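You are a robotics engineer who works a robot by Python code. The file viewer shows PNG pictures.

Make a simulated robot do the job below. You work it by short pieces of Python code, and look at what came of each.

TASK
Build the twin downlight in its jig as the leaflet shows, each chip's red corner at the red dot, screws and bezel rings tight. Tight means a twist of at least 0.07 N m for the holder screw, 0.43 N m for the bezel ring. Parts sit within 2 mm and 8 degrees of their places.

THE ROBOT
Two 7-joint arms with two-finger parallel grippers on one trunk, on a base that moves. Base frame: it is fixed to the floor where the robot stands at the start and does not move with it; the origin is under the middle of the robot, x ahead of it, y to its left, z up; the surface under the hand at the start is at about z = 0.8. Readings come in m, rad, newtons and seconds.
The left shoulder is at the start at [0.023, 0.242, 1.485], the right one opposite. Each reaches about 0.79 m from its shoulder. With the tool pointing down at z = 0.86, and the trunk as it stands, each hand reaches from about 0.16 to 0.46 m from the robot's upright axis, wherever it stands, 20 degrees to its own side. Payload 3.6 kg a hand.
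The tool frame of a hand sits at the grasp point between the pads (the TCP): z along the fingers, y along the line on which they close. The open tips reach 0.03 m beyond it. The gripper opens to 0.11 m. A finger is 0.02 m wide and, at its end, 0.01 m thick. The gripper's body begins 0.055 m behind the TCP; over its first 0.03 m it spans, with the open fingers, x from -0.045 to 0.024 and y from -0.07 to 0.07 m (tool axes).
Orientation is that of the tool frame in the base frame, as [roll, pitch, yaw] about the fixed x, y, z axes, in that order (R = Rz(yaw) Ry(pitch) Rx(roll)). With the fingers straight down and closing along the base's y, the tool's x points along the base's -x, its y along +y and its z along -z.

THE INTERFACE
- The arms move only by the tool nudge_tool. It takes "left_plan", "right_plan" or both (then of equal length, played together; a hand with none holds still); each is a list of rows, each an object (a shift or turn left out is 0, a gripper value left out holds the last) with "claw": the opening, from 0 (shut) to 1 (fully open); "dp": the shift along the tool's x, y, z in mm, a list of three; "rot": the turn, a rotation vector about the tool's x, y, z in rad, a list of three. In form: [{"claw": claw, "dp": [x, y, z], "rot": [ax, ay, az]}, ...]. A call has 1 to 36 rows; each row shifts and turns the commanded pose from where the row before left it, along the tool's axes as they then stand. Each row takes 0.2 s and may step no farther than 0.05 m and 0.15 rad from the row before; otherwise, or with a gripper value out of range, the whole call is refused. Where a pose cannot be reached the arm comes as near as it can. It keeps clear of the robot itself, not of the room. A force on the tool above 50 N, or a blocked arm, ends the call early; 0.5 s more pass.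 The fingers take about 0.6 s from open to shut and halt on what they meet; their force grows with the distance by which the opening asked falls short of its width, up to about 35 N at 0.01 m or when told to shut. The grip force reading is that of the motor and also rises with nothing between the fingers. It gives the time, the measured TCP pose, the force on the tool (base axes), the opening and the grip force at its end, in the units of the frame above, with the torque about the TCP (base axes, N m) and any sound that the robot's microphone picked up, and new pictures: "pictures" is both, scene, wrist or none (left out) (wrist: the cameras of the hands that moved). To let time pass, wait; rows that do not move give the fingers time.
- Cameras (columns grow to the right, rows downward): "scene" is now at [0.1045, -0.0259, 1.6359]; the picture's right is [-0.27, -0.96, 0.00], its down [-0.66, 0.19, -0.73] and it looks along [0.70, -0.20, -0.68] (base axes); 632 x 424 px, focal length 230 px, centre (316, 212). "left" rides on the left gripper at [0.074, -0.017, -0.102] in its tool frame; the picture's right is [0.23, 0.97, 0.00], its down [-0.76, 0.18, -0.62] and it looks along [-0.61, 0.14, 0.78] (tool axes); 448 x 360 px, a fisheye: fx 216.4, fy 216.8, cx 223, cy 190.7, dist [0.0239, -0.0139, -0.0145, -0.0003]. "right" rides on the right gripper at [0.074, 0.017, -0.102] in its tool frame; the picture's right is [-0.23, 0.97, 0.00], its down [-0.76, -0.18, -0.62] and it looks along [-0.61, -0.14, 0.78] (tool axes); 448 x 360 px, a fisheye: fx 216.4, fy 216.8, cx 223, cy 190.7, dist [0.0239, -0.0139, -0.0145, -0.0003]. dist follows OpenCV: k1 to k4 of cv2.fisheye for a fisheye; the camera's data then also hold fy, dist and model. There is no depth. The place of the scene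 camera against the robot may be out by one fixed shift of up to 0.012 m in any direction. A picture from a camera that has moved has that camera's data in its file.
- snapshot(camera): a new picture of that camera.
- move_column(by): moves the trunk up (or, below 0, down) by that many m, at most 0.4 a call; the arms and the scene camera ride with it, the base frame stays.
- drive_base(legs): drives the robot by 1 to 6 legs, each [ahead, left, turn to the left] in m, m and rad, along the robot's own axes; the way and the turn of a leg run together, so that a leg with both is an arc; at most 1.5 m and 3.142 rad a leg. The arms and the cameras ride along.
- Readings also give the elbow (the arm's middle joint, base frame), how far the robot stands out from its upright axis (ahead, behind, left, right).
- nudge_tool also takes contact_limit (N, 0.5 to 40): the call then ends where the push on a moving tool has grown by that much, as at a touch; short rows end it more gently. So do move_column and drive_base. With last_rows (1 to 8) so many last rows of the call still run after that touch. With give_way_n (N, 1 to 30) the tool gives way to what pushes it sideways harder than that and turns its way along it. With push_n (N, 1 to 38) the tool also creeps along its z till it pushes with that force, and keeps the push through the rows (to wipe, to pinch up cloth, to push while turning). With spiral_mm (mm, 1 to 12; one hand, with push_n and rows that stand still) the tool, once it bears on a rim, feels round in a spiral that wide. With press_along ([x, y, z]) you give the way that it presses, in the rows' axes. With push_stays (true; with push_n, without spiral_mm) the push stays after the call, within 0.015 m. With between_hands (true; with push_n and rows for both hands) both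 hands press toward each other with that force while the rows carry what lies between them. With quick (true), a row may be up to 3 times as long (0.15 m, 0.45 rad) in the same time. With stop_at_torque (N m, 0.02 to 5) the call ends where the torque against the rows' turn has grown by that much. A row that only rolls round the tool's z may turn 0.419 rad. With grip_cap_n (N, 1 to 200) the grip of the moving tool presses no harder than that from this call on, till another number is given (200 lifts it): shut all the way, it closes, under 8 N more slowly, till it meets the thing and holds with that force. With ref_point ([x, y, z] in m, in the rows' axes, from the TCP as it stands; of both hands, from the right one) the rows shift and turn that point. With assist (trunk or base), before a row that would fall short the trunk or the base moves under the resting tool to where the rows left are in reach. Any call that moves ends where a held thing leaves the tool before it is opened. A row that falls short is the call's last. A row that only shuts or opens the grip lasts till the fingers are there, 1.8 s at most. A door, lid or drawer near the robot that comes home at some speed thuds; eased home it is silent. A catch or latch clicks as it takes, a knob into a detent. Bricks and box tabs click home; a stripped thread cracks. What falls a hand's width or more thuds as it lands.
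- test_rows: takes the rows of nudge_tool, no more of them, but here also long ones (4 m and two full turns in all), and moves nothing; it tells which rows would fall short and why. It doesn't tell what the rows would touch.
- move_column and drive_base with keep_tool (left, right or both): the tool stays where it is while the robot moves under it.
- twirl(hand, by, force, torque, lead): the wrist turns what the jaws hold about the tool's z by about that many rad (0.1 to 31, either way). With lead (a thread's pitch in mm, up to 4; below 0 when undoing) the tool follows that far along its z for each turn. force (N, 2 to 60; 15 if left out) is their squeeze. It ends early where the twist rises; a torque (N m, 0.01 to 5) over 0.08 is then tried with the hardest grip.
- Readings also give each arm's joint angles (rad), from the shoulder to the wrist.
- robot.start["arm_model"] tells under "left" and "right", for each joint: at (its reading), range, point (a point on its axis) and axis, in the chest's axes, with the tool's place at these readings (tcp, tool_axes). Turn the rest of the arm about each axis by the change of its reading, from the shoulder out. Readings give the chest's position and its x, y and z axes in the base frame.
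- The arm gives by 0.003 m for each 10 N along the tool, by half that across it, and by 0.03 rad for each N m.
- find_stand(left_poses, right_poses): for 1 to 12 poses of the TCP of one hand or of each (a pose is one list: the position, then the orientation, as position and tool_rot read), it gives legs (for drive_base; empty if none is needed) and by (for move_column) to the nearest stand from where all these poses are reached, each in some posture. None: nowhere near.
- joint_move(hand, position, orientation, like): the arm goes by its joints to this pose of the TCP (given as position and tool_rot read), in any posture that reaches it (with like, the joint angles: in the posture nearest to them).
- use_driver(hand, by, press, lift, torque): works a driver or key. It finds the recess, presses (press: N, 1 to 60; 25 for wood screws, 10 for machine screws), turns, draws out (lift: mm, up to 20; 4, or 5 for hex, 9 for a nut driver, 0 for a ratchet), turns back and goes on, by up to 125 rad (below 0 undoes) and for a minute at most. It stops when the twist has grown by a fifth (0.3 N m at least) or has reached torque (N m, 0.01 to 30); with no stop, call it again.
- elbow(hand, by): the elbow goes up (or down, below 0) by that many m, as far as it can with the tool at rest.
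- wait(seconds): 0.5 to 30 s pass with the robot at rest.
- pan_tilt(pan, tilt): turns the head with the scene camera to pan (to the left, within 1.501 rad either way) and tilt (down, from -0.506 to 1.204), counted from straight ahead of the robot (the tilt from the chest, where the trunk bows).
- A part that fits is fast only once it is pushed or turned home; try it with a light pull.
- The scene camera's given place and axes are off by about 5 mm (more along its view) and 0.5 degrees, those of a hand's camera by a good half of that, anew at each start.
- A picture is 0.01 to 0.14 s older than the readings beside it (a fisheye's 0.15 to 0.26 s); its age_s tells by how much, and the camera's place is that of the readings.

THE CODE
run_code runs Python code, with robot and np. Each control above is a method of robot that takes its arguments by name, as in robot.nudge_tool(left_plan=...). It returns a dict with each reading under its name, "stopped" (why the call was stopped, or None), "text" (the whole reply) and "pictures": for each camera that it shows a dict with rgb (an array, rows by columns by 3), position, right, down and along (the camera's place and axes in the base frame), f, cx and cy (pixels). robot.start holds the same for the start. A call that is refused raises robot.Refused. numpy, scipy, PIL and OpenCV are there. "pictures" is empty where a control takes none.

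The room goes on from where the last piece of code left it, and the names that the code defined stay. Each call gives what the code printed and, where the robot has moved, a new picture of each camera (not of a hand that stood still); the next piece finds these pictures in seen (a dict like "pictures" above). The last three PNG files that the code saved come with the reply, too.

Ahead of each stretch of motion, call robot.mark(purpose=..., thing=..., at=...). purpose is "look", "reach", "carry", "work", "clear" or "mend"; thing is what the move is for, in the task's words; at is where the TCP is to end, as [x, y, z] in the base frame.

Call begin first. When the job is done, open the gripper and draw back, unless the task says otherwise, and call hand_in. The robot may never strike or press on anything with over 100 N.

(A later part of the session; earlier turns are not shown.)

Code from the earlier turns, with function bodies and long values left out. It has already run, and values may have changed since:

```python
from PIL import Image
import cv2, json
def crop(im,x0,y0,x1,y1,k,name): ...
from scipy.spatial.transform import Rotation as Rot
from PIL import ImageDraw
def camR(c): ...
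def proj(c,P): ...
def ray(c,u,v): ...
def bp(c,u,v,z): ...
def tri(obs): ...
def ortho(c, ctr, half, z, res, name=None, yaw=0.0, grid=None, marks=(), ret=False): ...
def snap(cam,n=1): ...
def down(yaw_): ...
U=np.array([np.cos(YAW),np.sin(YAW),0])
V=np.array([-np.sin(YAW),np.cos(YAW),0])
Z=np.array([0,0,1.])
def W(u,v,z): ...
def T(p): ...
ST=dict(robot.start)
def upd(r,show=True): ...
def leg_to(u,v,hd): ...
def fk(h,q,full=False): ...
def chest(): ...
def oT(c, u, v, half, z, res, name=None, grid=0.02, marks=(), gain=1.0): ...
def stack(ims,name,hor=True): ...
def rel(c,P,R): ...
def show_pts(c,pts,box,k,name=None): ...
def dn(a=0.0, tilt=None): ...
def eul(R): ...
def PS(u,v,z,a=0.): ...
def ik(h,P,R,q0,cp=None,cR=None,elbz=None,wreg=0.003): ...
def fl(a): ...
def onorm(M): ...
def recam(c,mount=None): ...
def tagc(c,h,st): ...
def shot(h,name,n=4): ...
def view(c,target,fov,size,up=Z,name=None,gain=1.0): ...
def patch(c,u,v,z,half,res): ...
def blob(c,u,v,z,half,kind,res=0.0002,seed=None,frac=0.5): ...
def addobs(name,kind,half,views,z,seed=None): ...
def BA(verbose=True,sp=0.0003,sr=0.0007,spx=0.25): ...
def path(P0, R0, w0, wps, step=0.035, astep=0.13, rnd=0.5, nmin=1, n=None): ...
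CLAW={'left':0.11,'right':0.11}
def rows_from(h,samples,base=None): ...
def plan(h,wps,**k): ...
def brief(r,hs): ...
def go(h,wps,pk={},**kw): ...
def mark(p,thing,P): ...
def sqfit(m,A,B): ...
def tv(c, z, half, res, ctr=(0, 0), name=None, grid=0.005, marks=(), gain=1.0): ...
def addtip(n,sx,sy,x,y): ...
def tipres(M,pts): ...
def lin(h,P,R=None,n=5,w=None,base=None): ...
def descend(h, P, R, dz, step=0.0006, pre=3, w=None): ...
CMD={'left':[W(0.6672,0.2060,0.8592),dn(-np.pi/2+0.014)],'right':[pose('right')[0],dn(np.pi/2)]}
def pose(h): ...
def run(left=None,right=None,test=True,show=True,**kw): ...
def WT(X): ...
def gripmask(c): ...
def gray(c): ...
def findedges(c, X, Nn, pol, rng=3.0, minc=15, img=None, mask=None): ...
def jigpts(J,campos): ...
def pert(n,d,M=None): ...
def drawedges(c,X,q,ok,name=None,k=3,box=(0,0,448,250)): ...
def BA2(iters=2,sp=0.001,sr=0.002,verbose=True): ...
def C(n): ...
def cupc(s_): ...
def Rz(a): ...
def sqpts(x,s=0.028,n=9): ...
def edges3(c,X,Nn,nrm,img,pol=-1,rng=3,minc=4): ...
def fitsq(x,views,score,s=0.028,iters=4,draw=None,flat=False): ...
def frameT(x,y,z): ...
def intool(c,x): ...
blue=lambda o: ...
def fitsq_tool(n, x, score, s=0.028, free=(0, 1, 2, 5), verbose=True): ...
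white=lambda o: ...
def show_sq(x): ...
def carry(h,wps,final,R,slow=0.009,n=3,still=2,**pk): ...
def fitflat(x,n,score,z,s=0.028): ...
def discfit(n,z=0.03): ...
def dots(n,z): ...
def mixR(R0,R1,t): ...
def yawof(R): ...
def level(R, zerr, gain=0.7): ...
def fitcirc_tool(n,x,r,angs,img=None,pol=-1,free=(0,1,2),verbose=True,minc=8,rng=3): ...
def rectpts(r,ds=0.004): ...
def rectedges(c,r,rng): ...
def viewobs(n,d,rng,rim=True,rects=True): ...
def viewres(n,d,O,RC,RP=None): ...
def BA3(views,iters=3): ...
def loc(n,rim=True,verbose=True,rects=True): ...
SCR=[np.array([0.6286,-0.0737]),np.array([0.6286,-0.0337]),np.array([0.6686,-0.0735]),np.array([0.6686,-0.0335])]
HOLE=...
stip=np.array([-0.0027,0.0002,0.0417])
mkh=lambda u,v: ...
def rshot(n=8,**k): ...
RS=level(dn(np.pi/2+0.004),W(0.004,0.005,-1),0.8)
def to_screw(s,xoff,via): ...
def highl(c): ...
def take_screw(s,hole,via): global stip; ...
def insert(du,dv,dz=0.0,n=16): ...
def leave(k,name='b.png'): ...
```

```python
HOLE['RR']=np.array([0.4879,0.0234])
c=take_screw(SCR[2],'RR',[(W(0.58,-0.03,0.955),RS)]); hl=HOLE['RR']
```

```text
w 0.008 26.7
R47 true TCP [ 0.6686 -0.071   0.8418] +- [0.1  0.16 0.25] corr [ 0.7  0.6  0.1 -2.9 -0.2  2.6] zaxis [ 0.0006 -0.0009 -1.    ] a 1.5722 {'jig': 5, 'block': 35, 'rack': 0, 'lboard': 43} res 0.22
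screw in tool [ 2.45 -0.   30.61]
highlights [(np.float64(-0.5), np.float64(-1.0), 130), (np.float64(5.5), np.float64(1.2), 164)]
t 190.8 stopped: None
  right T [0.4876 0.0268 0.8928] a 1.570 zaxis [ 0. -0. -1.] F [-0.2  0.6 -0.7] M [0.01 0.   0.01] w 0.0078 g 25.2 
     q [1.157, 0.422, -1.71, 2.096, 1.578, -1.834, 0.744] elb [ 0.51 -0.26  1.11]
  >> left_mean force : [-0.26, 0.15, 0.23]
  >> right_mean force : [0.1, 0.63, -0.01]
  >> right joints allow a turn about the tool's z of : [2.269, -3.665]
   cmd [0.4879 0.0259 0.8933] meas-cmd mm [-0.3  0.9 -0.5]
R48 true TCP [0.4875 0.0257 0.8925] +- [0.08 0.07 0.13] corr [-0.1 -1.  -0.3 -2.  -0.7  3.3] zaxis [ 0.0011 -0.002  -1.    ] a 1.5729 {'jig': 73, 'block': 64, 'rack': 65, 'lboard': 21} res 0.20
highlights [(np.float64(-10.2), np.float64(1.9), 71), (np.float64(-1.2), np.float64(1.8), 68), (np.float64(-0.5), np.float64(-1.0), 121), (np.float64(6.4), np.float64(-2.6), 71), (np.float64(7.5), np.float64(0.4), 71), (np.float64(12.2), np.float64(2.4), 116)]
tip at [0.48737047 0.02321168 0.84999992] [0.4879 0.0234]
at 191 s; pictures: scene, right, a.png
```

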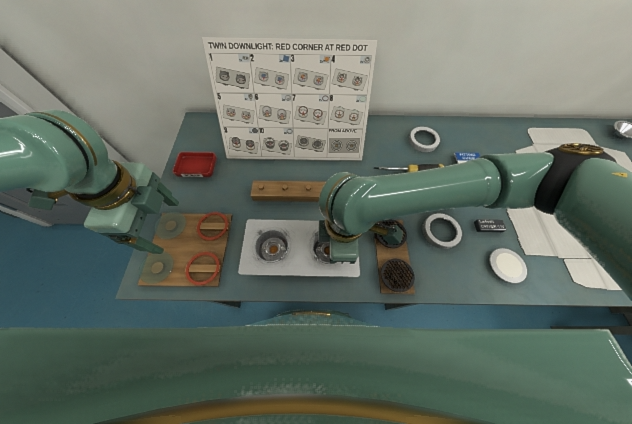

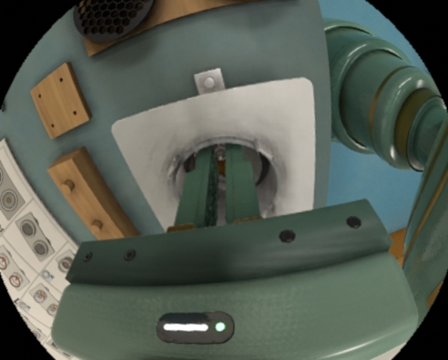

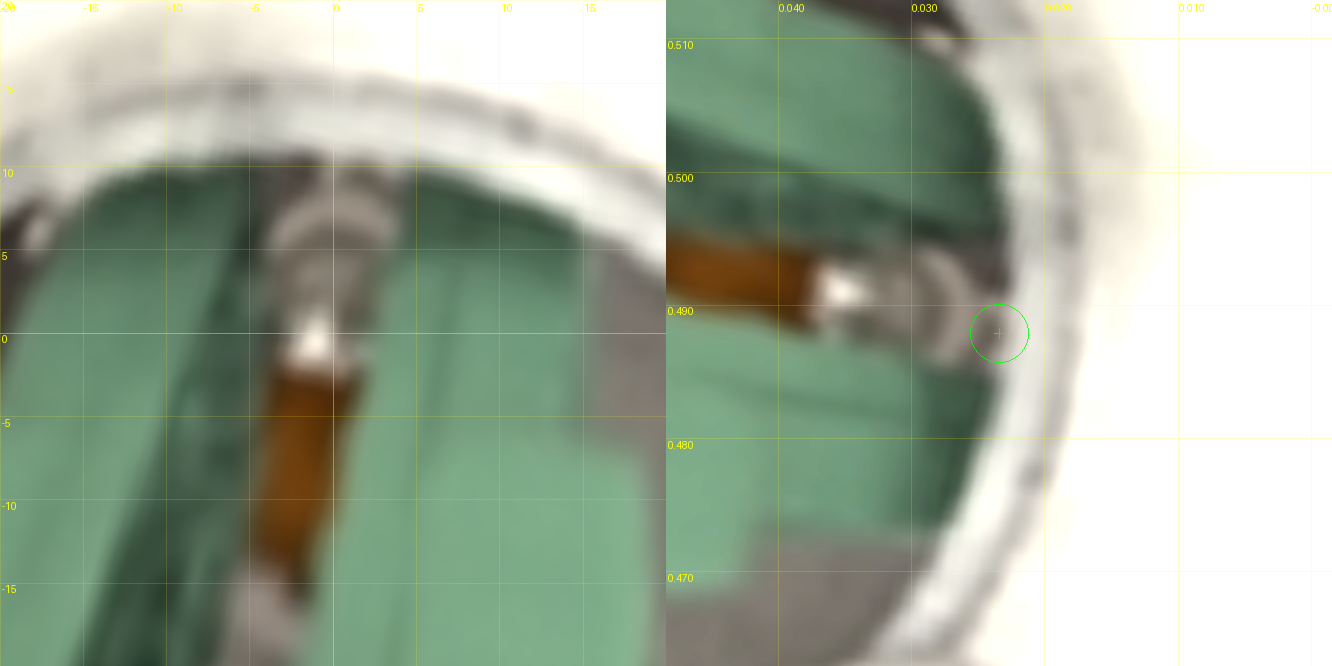

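```python
insert(0.0001,0.0001,-0.0012,n=18)
```

```text
t 195.3 stopped: stopped in row 20 (right hand): the force on the tool changed by as much as was asked; the commanded pose now lies on the row's line, as far along as the tool got
  right T [0.4872 0.027  0.884 ] a 1.570 zaxis [ 0.     0.002 -1.   ] F [-0.5 -0.7  1.2] M [0.03 0.04 0.05] w 0.0078 g 25.2 
     q [1.141, 0.421, -1.714, 2.077, 1.553, -1.82, 0.724] elb [ 0.5  -0.26  1.11]
  >> right joints allow a turn about the tool's z of : [2.269, -3.665]
  >> stopped in row 20 (right hand) : the force on the tool changed by as much as was asked; the commanded pose now lies on the row's line, as far along as the tool got
   cmd [0.488  0.0259 0.884 ] meas-cmd mm [-0.7  1.1 -0. ]
R49 true TCP [0.4884 0.0262 0.8849] +- [0.08 0.06 0.12] corr [ 1.2 -0.8  0.9 -3.3 -0.1  2.8] zaxis [ 0.0005 -0.0013 -1.    ] a 1.5724 {'jig': 69, 'block': 64, 'rack': 62, 'lboard': 20} res 0.20
tip at [0.48822749 0.02366965 0.84238964] [0.4879 0.0234]
at 195 s; pictures: scene, right, a.png
```

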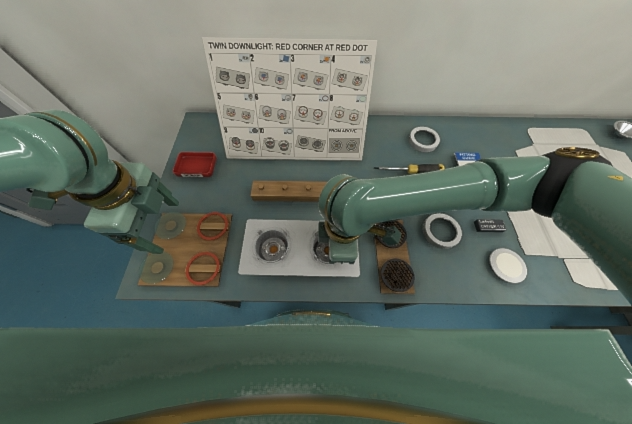

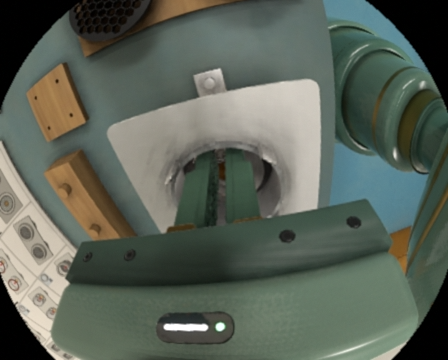

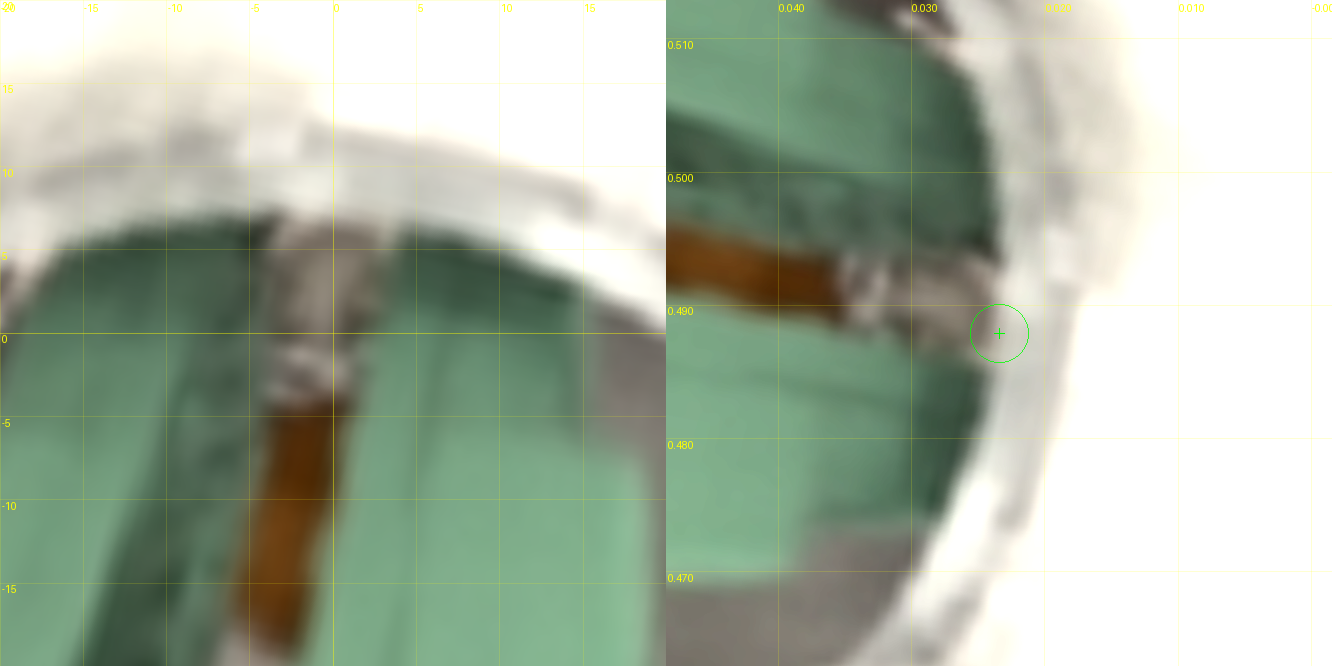

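```python
leave('R')
stack([oT(C(n),0.765,-0.185,(0.035,0.13),0.812,0.0002,grid=0.01) for n in('R2','R3','R4','R24')],'a.png',False)
print(ST['chest position'],T(ST['chest position']),ST['chest axes'],ST['trunk travel left (down, up)'])
```

```text
R50 true TCP [0.4906 0.0247 0.9468] +- [0.13 0.11 0.18] corr [ 1.1 -1.1 -1.6 -1.5 -2.9  3.2] zaxis [ 0.0033  0.0005 -1.    ] a 1.5728 {'jig': 91, 'block': 64, 'rack': 90, 'lboard': 23} res 0.19
[0.2412, 0.0096, 1.2621] [0.22783049 0.07976757 1.2621    ] [[0.9558, -0.2805, -0.0887], [0.2816, 0.9595, -0.0001], [0.0851, -0.0249, 0.9961]] [-0.376, 0.387]
at 198 s; pictures: scene, right, b.png, a.png
```

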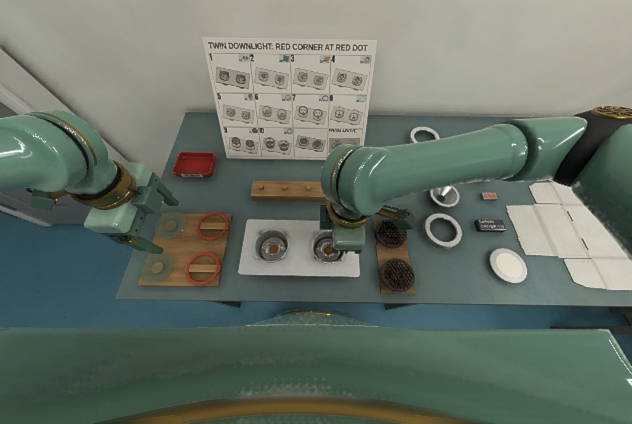

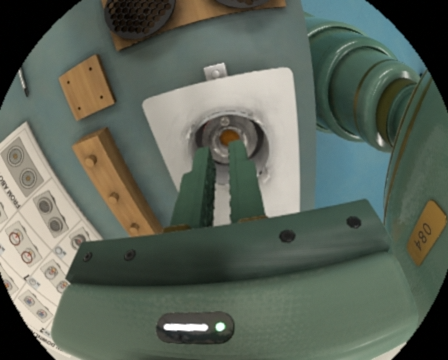

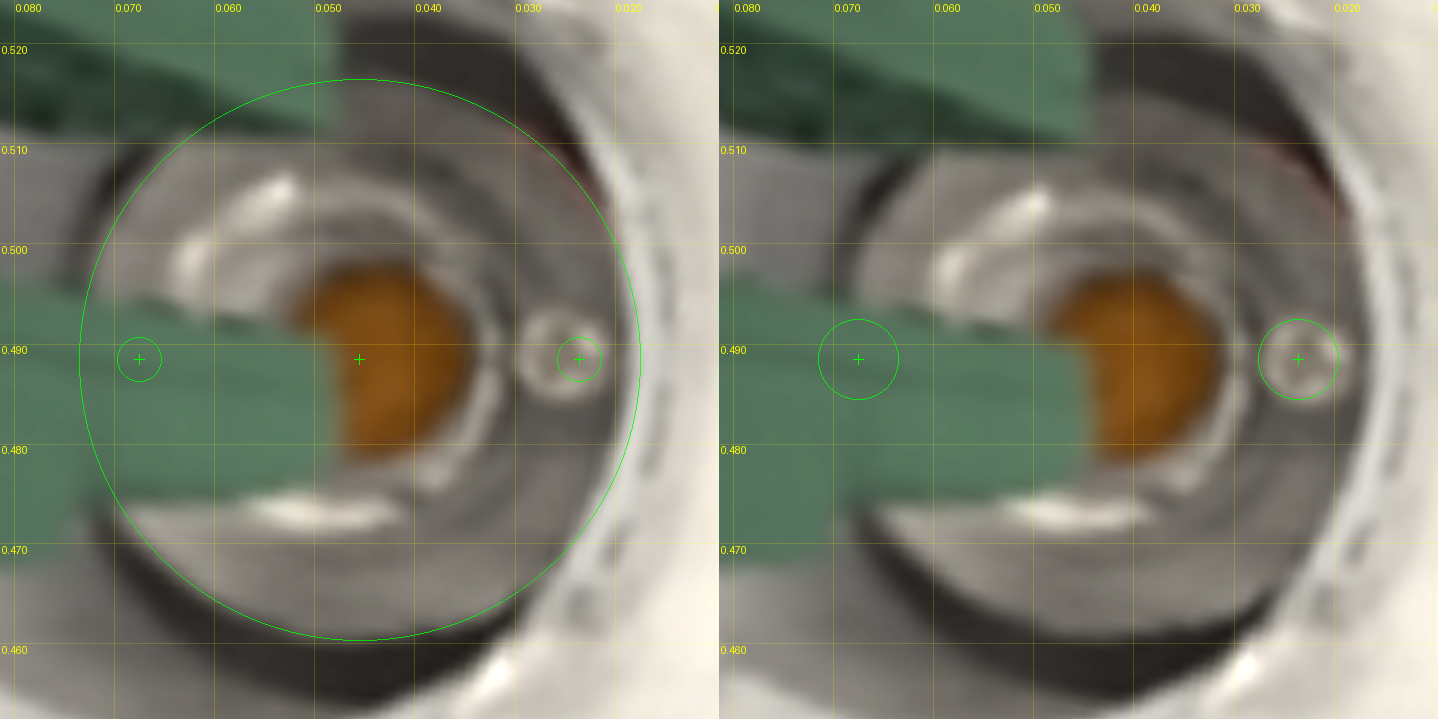

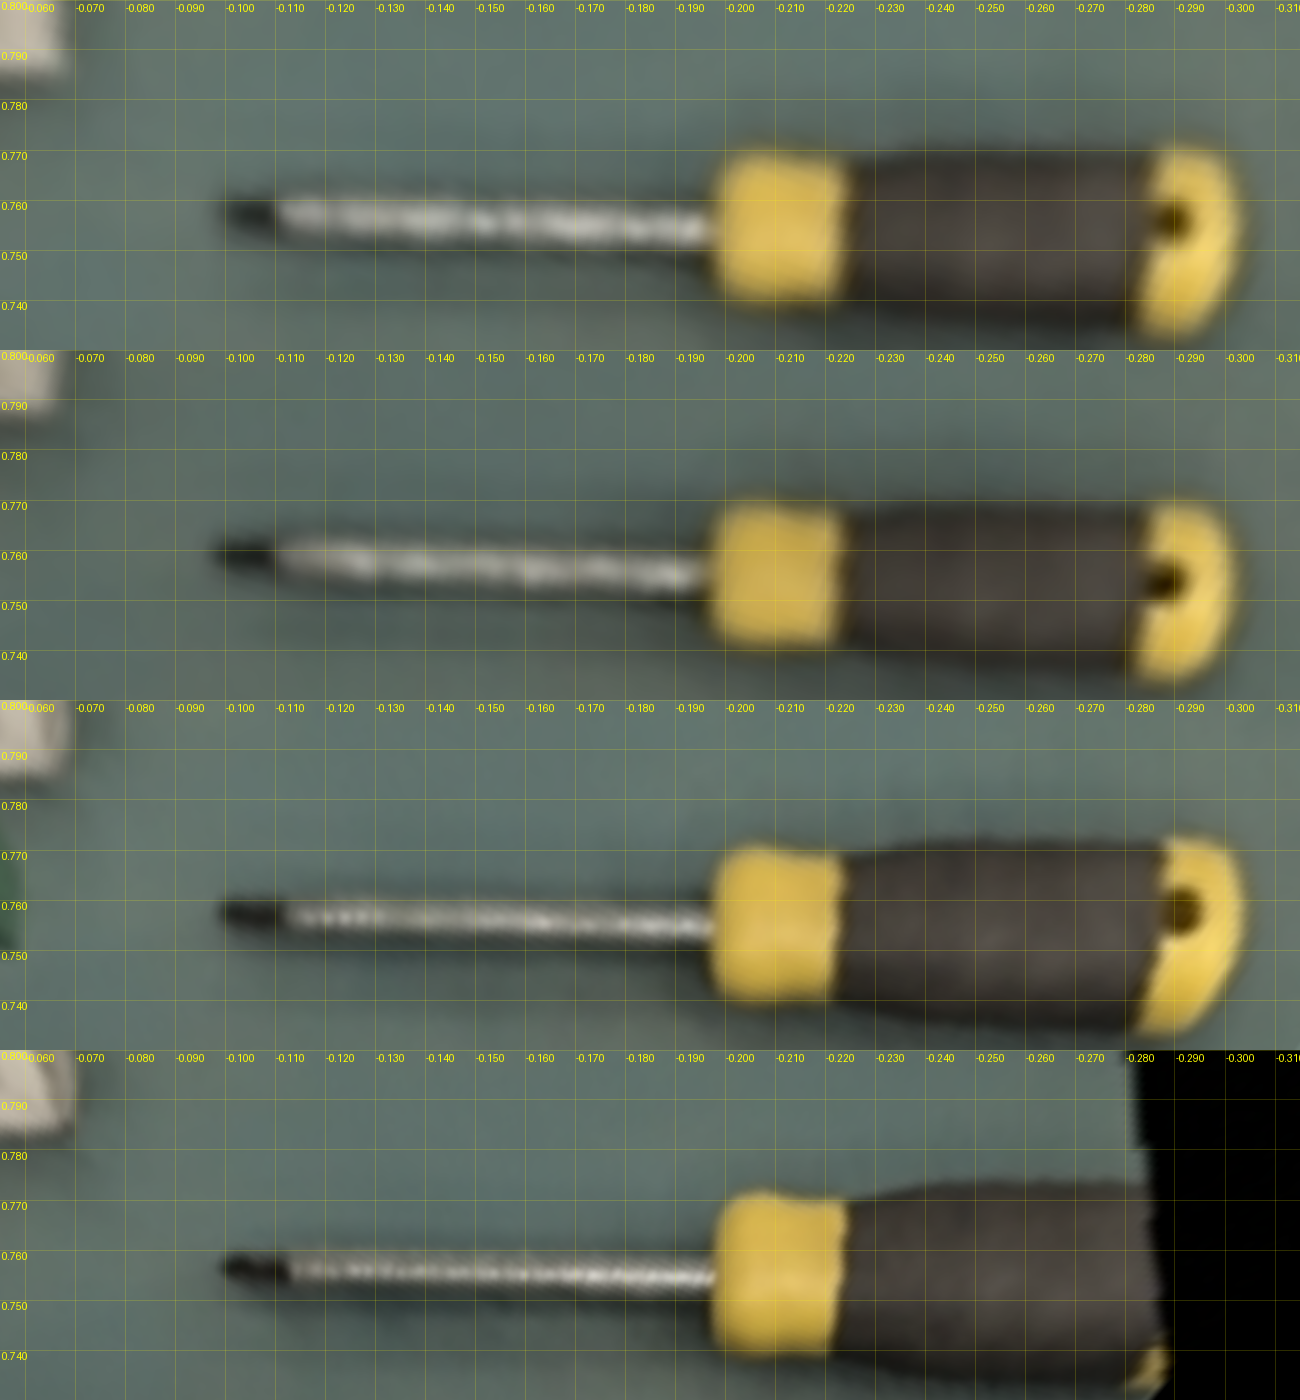

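```python
DTIP=np.array([0.7612,-0.096,0.8055]); DBUT=np.array([0.7506,-0.302,0.8168])
dd=WT(DTIP-DBUT); DL=np.linalg.norm(dd); dd/=DL; print(DL,T(dd))
xg=-dd; yg=np.cross(-Z,xg); yg/=np.linalg.norm(yg); Rpick=np.stack([xg,yg,np.cross(xg,yg)],1)
GA=WT(DBUT)+dd*0.092; Ppick=GA-Rpick[:,2]*0.0195; print(T(Ppick))
qR0,e1,e2,el=ik('right',Ppick,Rpick,ST['right_joint angles'],elbz=1.12); print('pick',qR0.round(2),e1,el)
qL0=np.array(ST['left_joint angles'])
qL1,e1,e2,el=ik('left',W(0.488,0.11,1.035),dn(-np.pi/2),qL0,elbz=1.21); print('drive',qL1.round(2),e1,el)
def handR(az,tilt):
    # right hand pointing along azimuth az (0 = ahead, + = left), pitched down by tilt; x up
    z=np.cos(tilt)*(np.cos(az)*U+np.sin(az)*V)-np.sin(tilt)*Z; x=Z-(Z@z)*z; x/=np.linalg.norm(x); return np.stack([x,np.cross(z,x),z],1)
for az in (0,0.5,1.0,1.57):
  for tilt in(0,0.5):
    for pos in((0.60,0.05,1.04),(0.56,0.0,1.05)):
        RR=handR(az,tilt); PR=W(*pos)
        best=None
        for q7 in (qR0[6],2.0,-2.0):
            q0=qR0.copy(); q0[6]=q7
            q,e1,e2,el=ik('right',PR,RR,q0,elbz=1.08)
            if best is None or e1+e2*.1<best[1]+best[2]*.1-1e-3: best=(q,e1,e2,el)
        q,e1,e2,el=best
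        print(az,tilt,pos,'R',q.round(2),round(e1,3),el.round(2))
```

```text
0.20658182398265343 [ 0.05131139  0.99718357 -0.05469988]
[ 0.75537546 -0.20919387  0.83123842]
pick [ 1.13  0.52 -1.38  0.95  1.63 -1.51 -0.62] 0.00017446245843760443 [ 0.50025712 -0.28981288  1.12227249]
drive [ 1.5   0.31 -1.56  2.2   2.08 -1.99  0.96] 7.092636390229845e-05 [0.54582859 0.39355023 1.21308993]
0 0 (0.6, 0.05, 1.04) R [ 1.06  0.29 -1.89  2.12  0.33 -2.57 -0.45] 0.0 [ 0.5  -0.22  1.08]
0 0 (0.56, 0.0, 1.05) R [ 1.02  0.43 -1.96  2.33  0.35 -2.76 -0.35] 0.0 [ 0.48 -0.27  1.08]
0 0.5 (0.6, 0.05, 1.04) R [ 1.03  0.32 -1.55  2.26  0.89 -2.55 -0.6 ] 0.0 [ 0.5  -0.23  1.08]
0 0.5 (0.56, 0.0, 1.05) R [ 0.99  0.45 -1.59  2.5   1.05 -2.81 -0.4 ] 0.0 [ 0.48 -0.27  1.08]
0.5 0 (0.6, 0.05, 1.04) R [ 0.96  0.65 -1.76  2.25 -0.44 -1.43 -1.07] 0.0 [ 0.45 -0.33  1.09]
0.5 0 (0.56, 0.0, 1.05) R [ 0.8   0.86 -1.69  2.43 -0.59 -1.35 -1.13] 0.0 [ 0.4  -0.38  1.09]
0.5 0.5 (0.6, 0.05, 1.04) R [ 0.94  0.61 -1.41  2.39  0.46 -1.6  -1.49] 0.0 [ 0.46 -0.32  1.08]
0.5 0.5 (0.56, 0.0, 1.05) R [ 0.83  0.78 -1.37  2.51  0.38 -1.53 -1.54] 0.023 [ 0.42 -0.36  1.09]
1.0 0 (0.6, 0.05, 1.04) R [ 0.71  0.85 -1.31  2.16 -0.93 -0.31 -1.23] 0.0 [ 0.39 -0.38  1.08]
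1.0 0 (0.56, 0.0, 1.05) R [ 0.21  0.94 -0.81  2.31 -0.27 -0.07 -2.14] 0.0 [ 0.3  -0.4   1.06]
1.0 0.5 (0.6, 0.05, 1.04) R [ 0.79  0.78 -1.12  2.3   0.82 -0.91 -2.44] 0.0 [ 0.42 -0.36  1.09]
1.0 0.5 (0.56, 0.0, 1.05) R [ 0.53  0.95 -0.87  2.48  0.9  -0.91 -2.56] 0.0 [ 0.36 -0.4   1.09]
1.57 0 (0.6, 0.05, 1.04) R [ 0.81  0.78 -1.19  1.82  2.86 -0.71  1.57] 0.0 [ 0.42 -0.36  1.09]
1.57 0 (0.56, 0.0, 1.05) R [ 0.58  0.94 -0.97  1.99  2.8  -0.79  1.65] 0.0 [ 0.36 -0.4   1.09]
1.57 0.5 (0.6, 0.05, 1.04) R [ 0.82  0.72 -0.96  1.99  1.92 -1.03  2.7 ] 0.0 [ 0.43 -0.35  1.09]
1.57 0.5 (0.56, 0.0, 1.05) R [ 0.63  0.88 -0.77  2.17  1.98 -1.09  2.69] 0.0 [ 0.38 -0.39  1.09]
at 198 s; pictures: none, as the robot has not moved
```

```python
RR=handR(0.5,0.0); PRh=W(0.615,0.04,1.04)
CMD['right'][0]=CMD['right'][0]+W(0,0,0.001)
# dry run of the whole way
P,R=pose('right')
seq=[(W(0.62,-0.1,0.955),R),(Ppick+Z*0.06,Rpick),(Ppick,Rpick),(Ppick+W(-0.02,0,0.1),Rpick),(W(0.68,-0.1,1.02),mixR(Rpick,RR,0.45)),(PRh,RR)]
print(robot.test_rows(right_plan=rows_from('right',[(p,r,None) for p,r in seq]))['text'])
mark('reach','screwdriver',Ppick)
r=run(right=carry('right',[(W(0.62,-0.1,0.955),None,0.04),(Ppick+Z*0.09,Rpick,0.048)],Ppick+W(0.0015,0,0.033),Rpick,slow=0.012,n=2,step=0.035))
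c=rshot()
stack([tv(c,0.0525,(0.075,0.04),0.00015,ctr=(0.025,0),gain=1.2,grid=0.01)],'a.png')
```

```text
every row is in reach
t 201.1 stopped: None
  right T [ 0.7532 -0.2088  0.8645] a 1.514 zaxis [-0.001 -0.048 -0.999] F [ 0.2  0.8 -0.5] M [-0.    0.01 -0.01] w 0.0479 g 0.0 
     q [1.171, 0.583, -1.37, 1.068, 1.677, -1.593, -0.531] elb [ 0.5  -0.31  1.13]
  >> left_mean force : [-0.24, -0.22, -0.03]
  >> right_mean force : [0.24, 0.36, 0.3]
  >> right joints allow a turn about the tool's z of : [3.491, -2.443]
   cmd [ 0.7569 -0.2092  0.8642] meas-cmd mm [-3.7  0.4  0.3]
R51 true TCP [ 0.7524 -0.2074  0.8641] +- [0.66 0.59 0.84] corr [-0.7  1.4 -0.4 -1.9 -2.9  0.8] zaxis [ 0.0017 -0.0499 -0.9988] a 1.5142 {'jig': 0, 'block': 0, 'rack': 0, 'lboard': 41} res 0.21
at 201 s; pictures: scene, right, a.png
```

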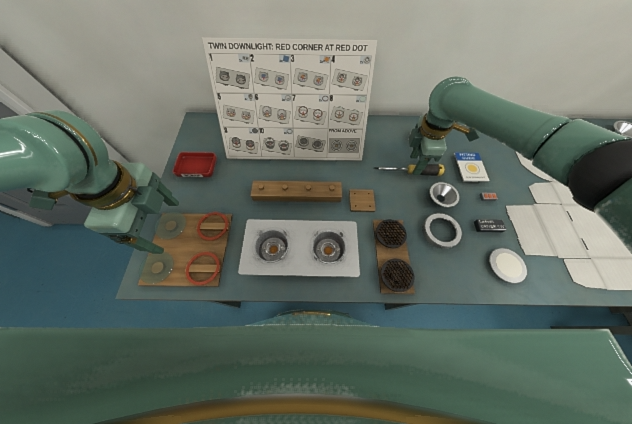

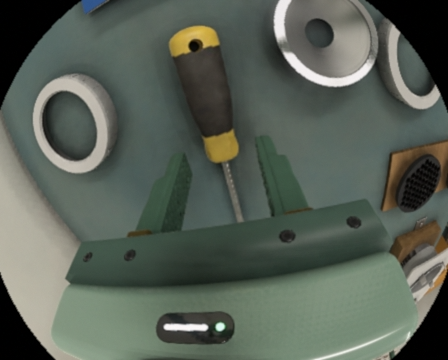

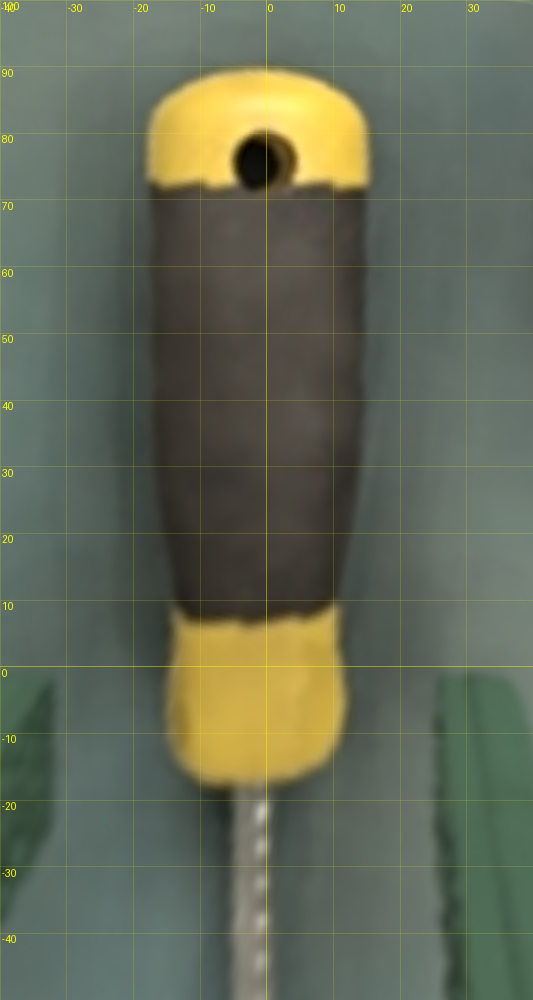

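```python
P,R=pose('right')
r=run(right=plan('right',[(P+R@np.array([-0.003,-0.0016,0.0315]),R,0.044)],step=0.009)+[{}],contact_limit=4)
r=run(right=[{'claw':0.0},{}],grip_cap_n=200,test=False)
c=rshot(); DRV_PUT=[x.copy() for x in pose('right')]
stack([tv(c,0.0205,(0.07,0.04),0.00015,ctr=(0.035,0),gain=1.2,grid=0.01)],'a.png')
```

```text
t 203.1 stopped: None
  right T [ 0.7562 -0.2079  0.8326] a 1.514 zaxis [ 0.002 -0.05  -0.999] F [ 0.3  0.1 -0.8] M [-0.01  0.04  0.  ] w 0.0438 g 0.1 
     q [1.127, 0.522, -1.365, 0.948, 1.625, -1.513, -0.613] elb [ 0.5  -0.29  1.12]
  >> right joints allow a turn about the tool's z of : [3.491, -2.269]
   cmd [ 0.7585 -0.208   0.8326] meas-cmd mm [-2.3  0.1 -0. ]
t 203.8 stopped: None
  right T [ 0.756 -0.208  0.833] a 1.514 zaxis [ 0.001 -0.05  -0.999] F [-1.6 -0.3  0.1] M [-0.02  0.06 -0.05] w 0.0261 g 35.6 
     q [1.127, 0.522, -1.365, 0.948, 1.627, -1.517, -0.613] elb [ 0.5  -0.29  1.12]
  >> left_mean force : [0.27, -0.2, -0.06]
  >> right_mean force : [-0.85, 0.44, 0.89]
  >> right joints allow a turn about the tool's z of : [3.491, -2.269]
   cmd [ 0.7585 -0.208   0.8326] meas-cmd mm [-2.6  0.   0.4]
R52 true TCP [ 0.7559 -0.208   0.8331] +- [0.85 0.77 0.8 ] corr [-0.1 -0.   0.1  0.   1.2 -1.2] zaxis [-0.0005 -0.0501 -0.9987] a 1.5125 {'jig': 0, 'block': 0, 'rack': 0, 'lboard': 20} res 0.20
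at 204 s; pictures: scene, right, a.png
```

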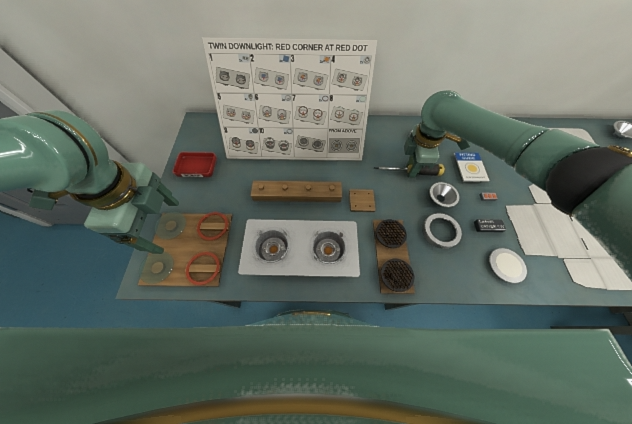

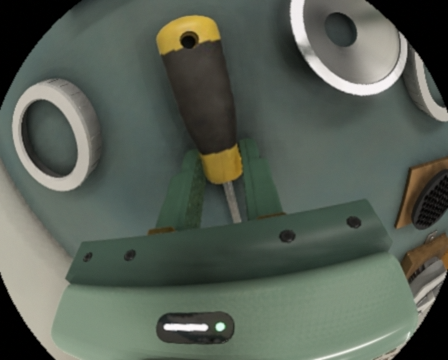

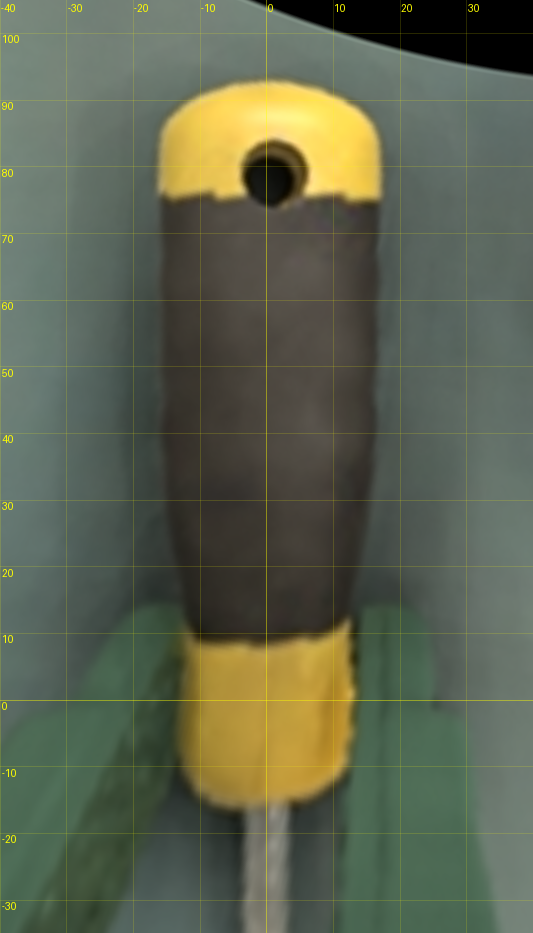

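```python
PRh=W(0.615,0.04,1.02); AX=PRh+RR@np.array([0,0,0.0205]); aL=0.5-np.pi/2; RL=dn(aL); PLg=AX+Z*(0.0925-0.04)
P,R=pose('right')
pr=path(P,R,None,[(P+W(-0.005,0,0.07),R),(W(0.71,-0.16,0.98),mixR(R,RR,0.3)),(W(0.65,-0.05,1.02),mixR(R,RR,0.75)),(PRh,RR)],step=0.035,astep=0.13)
n=len(pr); print(n)
tips=np.array([T(p+r@[-0.114,0,0.0205]) for p,r,_ in pr]); print(tips.round(3)[::2])
pl=path(*pose('left'),CLAW['left'],[(W(0.54,0.27,1.06),mixR(pose('left')[1],RL,0.6),0.06),(PLg+RL[:,0]*0.07+Z*0.008,RL,0.06)],n=12)
pl=[(pose('left')[0],pose('left')[1],CLAW['left'])]*(n-12)+pl
mark('carry','screwdriver',PRh)
r=run(right=rows_from('right',pr)+[{},{}],left=rows_from('left',pl)+[{},{}])
shot('right','Rh1',6); shot('left','Lh1',6)
stack([tv(C('Rh1'),0.0205,(0.07,0.04),0.00015,ctr=(0.035,0),gain=1.2,grid=0.01)],'a.png')
```

```text
22
[[ 0.763 -0.095  0.823]
 [ 0.752 -0.092  0.88 ]
 [ 0.724 -0.079  0.895]
 [ 0.698 -0.07   0.909]
 [ 0.676 -0.06   0.916]
 [ 0.659 -0.047  0.912]
 [ 0.647 -0.035  0.91 ]
 [ 0.639 -0.024  0.909]
 [ 0.634 -0.01   0.91 ]
 [ 0.632  0.015  0.906]
 [ 0.633  0.042  0.906]]
t 209.0 stopped: None
  left T [0.5993 0.1159 1.0814] a -1.070 zaxis [ 0.001 -0.007 -1.   ] F [0.6 0.2 1.4] M [ 0.   -0.01 -0.01] w 0.0596 g 0.0 
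     q [1.723, 0.34, -1.606, 1.845, 2.213, -1.857, 1.009] elb [0.54 0.4  1.28]
  right T [0.6142 0.0377 1.0203] a 0.903 zaxis [0.883 0.47  0.008] F [ 0.5 -0.5 -1.2] M [ 0.02 -0.06  0.02] w 0.0261 g 35.0 
     q [1.326, 0.541, -2.189, 2.175, -0.29, -1.721, -0.62] elb [ 0.51 -0.3   1.15]
  >> left_mean force : [0.37, -0.35, -0.09]
  >> right_mean force : [-0.28, 0.17, -1.11]
  >> left joints allow a turn about the tool's z of : [4.538, -2.967]
  >> right joints allow a turn about the tool's z of : [6.283, -2.793]
   cmd [0.5994 0.1113 1.0805] meas-cmd mm [-0.1  4.6  0.9]
   cmd [0.615 0.04  1.02 ] meas-cmd mm [-0.8 -2.3  0.3]
at 209 s; pictures: scene, right, left, a.png
```

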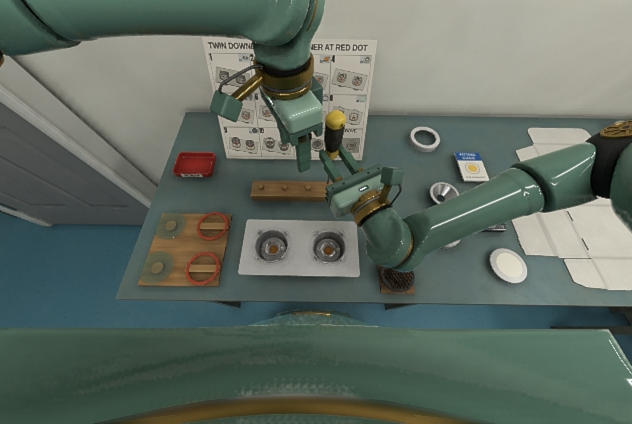

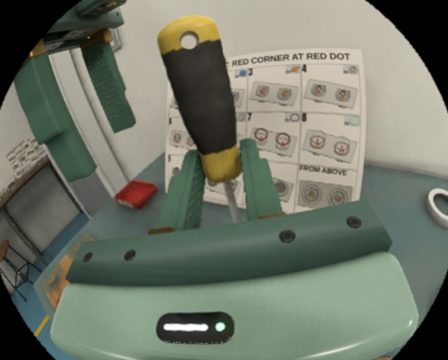

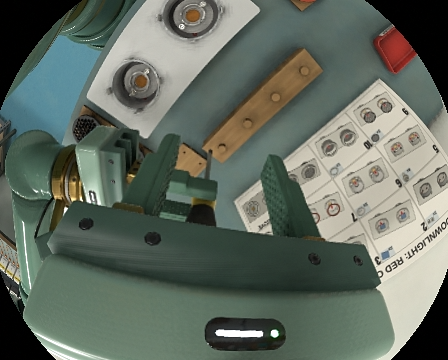

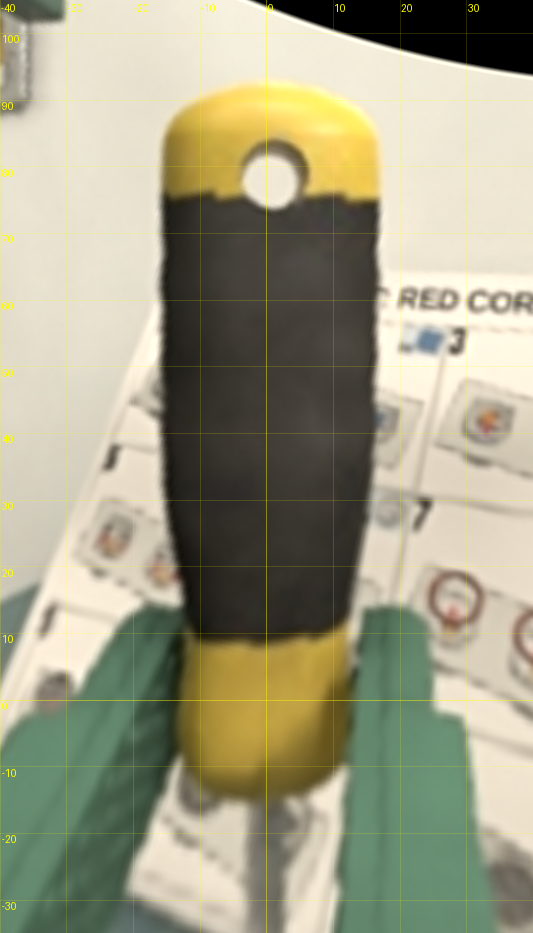

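```python
def sv(c,axis,val,zr,yr,res,name=None,grid=0.01,gain=1.0,lines=(),frame=None):
    # side view on a tool-frame plane (axis 0: x=val, across=y; axis 1: y=val, across=x); down=+z
    P0,R0=frame or (c['P'],c['R'])
    Zz,Y=np.meshgrid(np.arange(zr[0],zr[1],res)+res/2,np.arange(yr[0],yr[1],res)+res/2,indexing='ij'); Cc=np.full_like(Y,val)
    Q=np.stack([Cc,Y,Zz] if axis==0 else [Y,Cc,Zz],-1); uv=proj(c,P0+Q@R0.T).astype(np.float32)
    o=cv2.remap(c.get('f32',c['rgb']).astype(np.float32),uv[...,0],uv[...,1],cv2.INTER_CUBIC)
    I=Image.fromarray(np.clip(o*gain,0,255).astype(np.uint8)); D=ImageDraw.Draw(I,'RGBA')
    for a in np.arange(np.ceil(zr[0]/grid),np.floor(zr[1]/grid)+1)*grid:
        y=(a-zr[0])/res; D.line([0,y,I.width,y],fill=(255,255,0,50)); D.text((2,y),'%.0f'%(a*1e3),fill=(255,255,0,255))
    for b in np.arange(np.ceil(yr[0]/grid),np.floor(yr[1]/grid)+1)*grid:
        x=(b-yr[0])/res; D.line([x,0,x,I.height],fill=(255,255,0,130 if abs(b)<1e-6 else 50)); D.text((x+1,2),'%.0f'%(b*1e3),fill=(255,255,0,255))
    if name: I.save(name)
    return I
cL=C('Lh1'); cR=C('Rh1')
for x in (0.0925,0,-0.114): print(np.round(cL['R'].T@(cR['P']+cR['R']@[x,0.0003,0.0205]-cL['P'])*1e3,1))
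sv(cL,0,-0.073,(0.02,0.2),(-0.03,0.03),0.00018,name='a.png',gain=1.3)
view(cR,W(0.84,0.03,0.9),0.9,(1300,1000),name='b.png');
```

```text
[-76.8  -4.9 -31. ]
[-75.8  -3.9  61.5]
[-74.6  -2.7 175.5]
at 209 s; pictures: a.png, b.png
```

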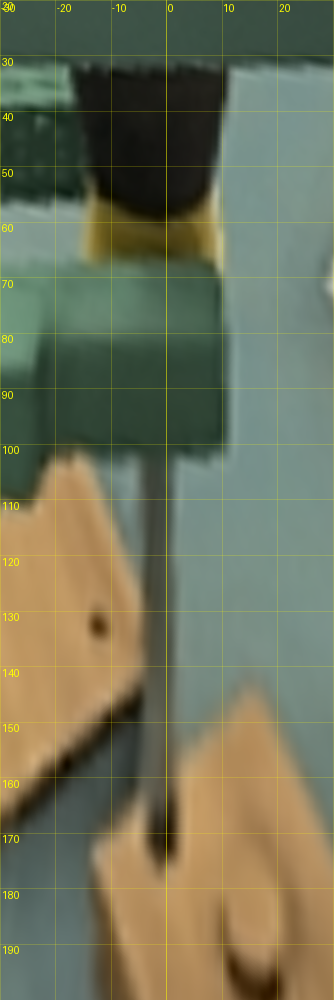

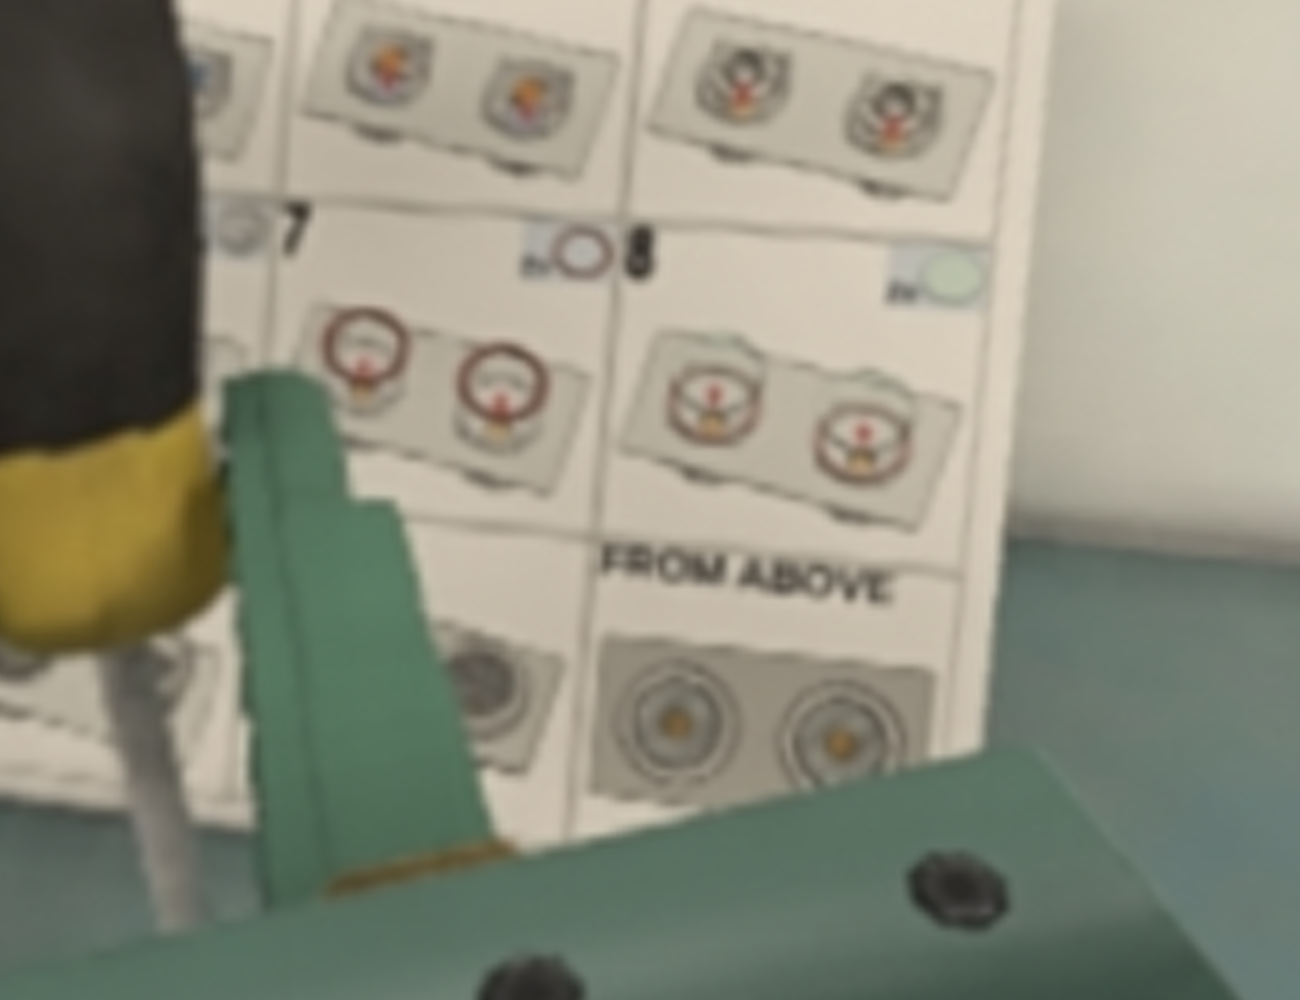

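```python
P,R=pose('left')
Rn=R@Rot.from_rotvec([-0.016,0.010,0]).as_matrix()
mark('reach','screwdriver',P+R@np.array([-0.0755,-0.0035,0.009]))
r=run(left=plan('left',[(P+R@np.array([-0.0745,-0.0035,0.009]),Rn,0.05)],step=0.016)+[{},{},{}])
shot('right','Rh2',6); shot('left','Lh2',6)
cL=C('Lh2'); cR=C('Rh2')
for x in (0.0925,0,-0.114): print(np.round(cL['R'].T@(cR['P']+cR['R']@[x,0.0003,0.0205]-cL['P'])*1e3,1))
stack([sv(cL,0,0.0,(-0.04,0.19),(-0.035,0.035),0.00022,gain=1.3),tv(cR,0.0205,(0.07,0.04),0.00015,ctr=(0.04,0),gain=1.2,grid=0.01),tv(cR,-0.0145,(0.05,0.03),0.0001,ctr=(0.055,0),gain=1.4,grid=0.01)],'a.png')
```

```text
t 211.5 stopped: None
  left T [0.6306 0.0452 1.0734] a -1.072 zaxis [ 0.008  0.005 -1.   ] F [ 0.3 -0.1 -0.7] M [-0.01 -0.   -0.02] w 0.0504 g 0.1 
     q [1.707, 0.093, -1.614, 1.529, 2.203, -1.866, 0.946] elb [0.56 0.32 1.28]
  >> left_mean force : [0.2, -0.23, 0.15]
  >> right_mean force : [0.02, 0.01, -0.81]
  >> left joints allow a turn about the tool's z of : [4.363, -2.793]
   cmd [0.6321 0.0442 1.0715] meas-cmd mm [-1.5  1.   1.9]
[  0.3   2.1 -39.5]
[ 0.6  2.  53. ]
[  0.9   1.8 167. ]
at 212 s; pictures: scene, right, left, a.png
```

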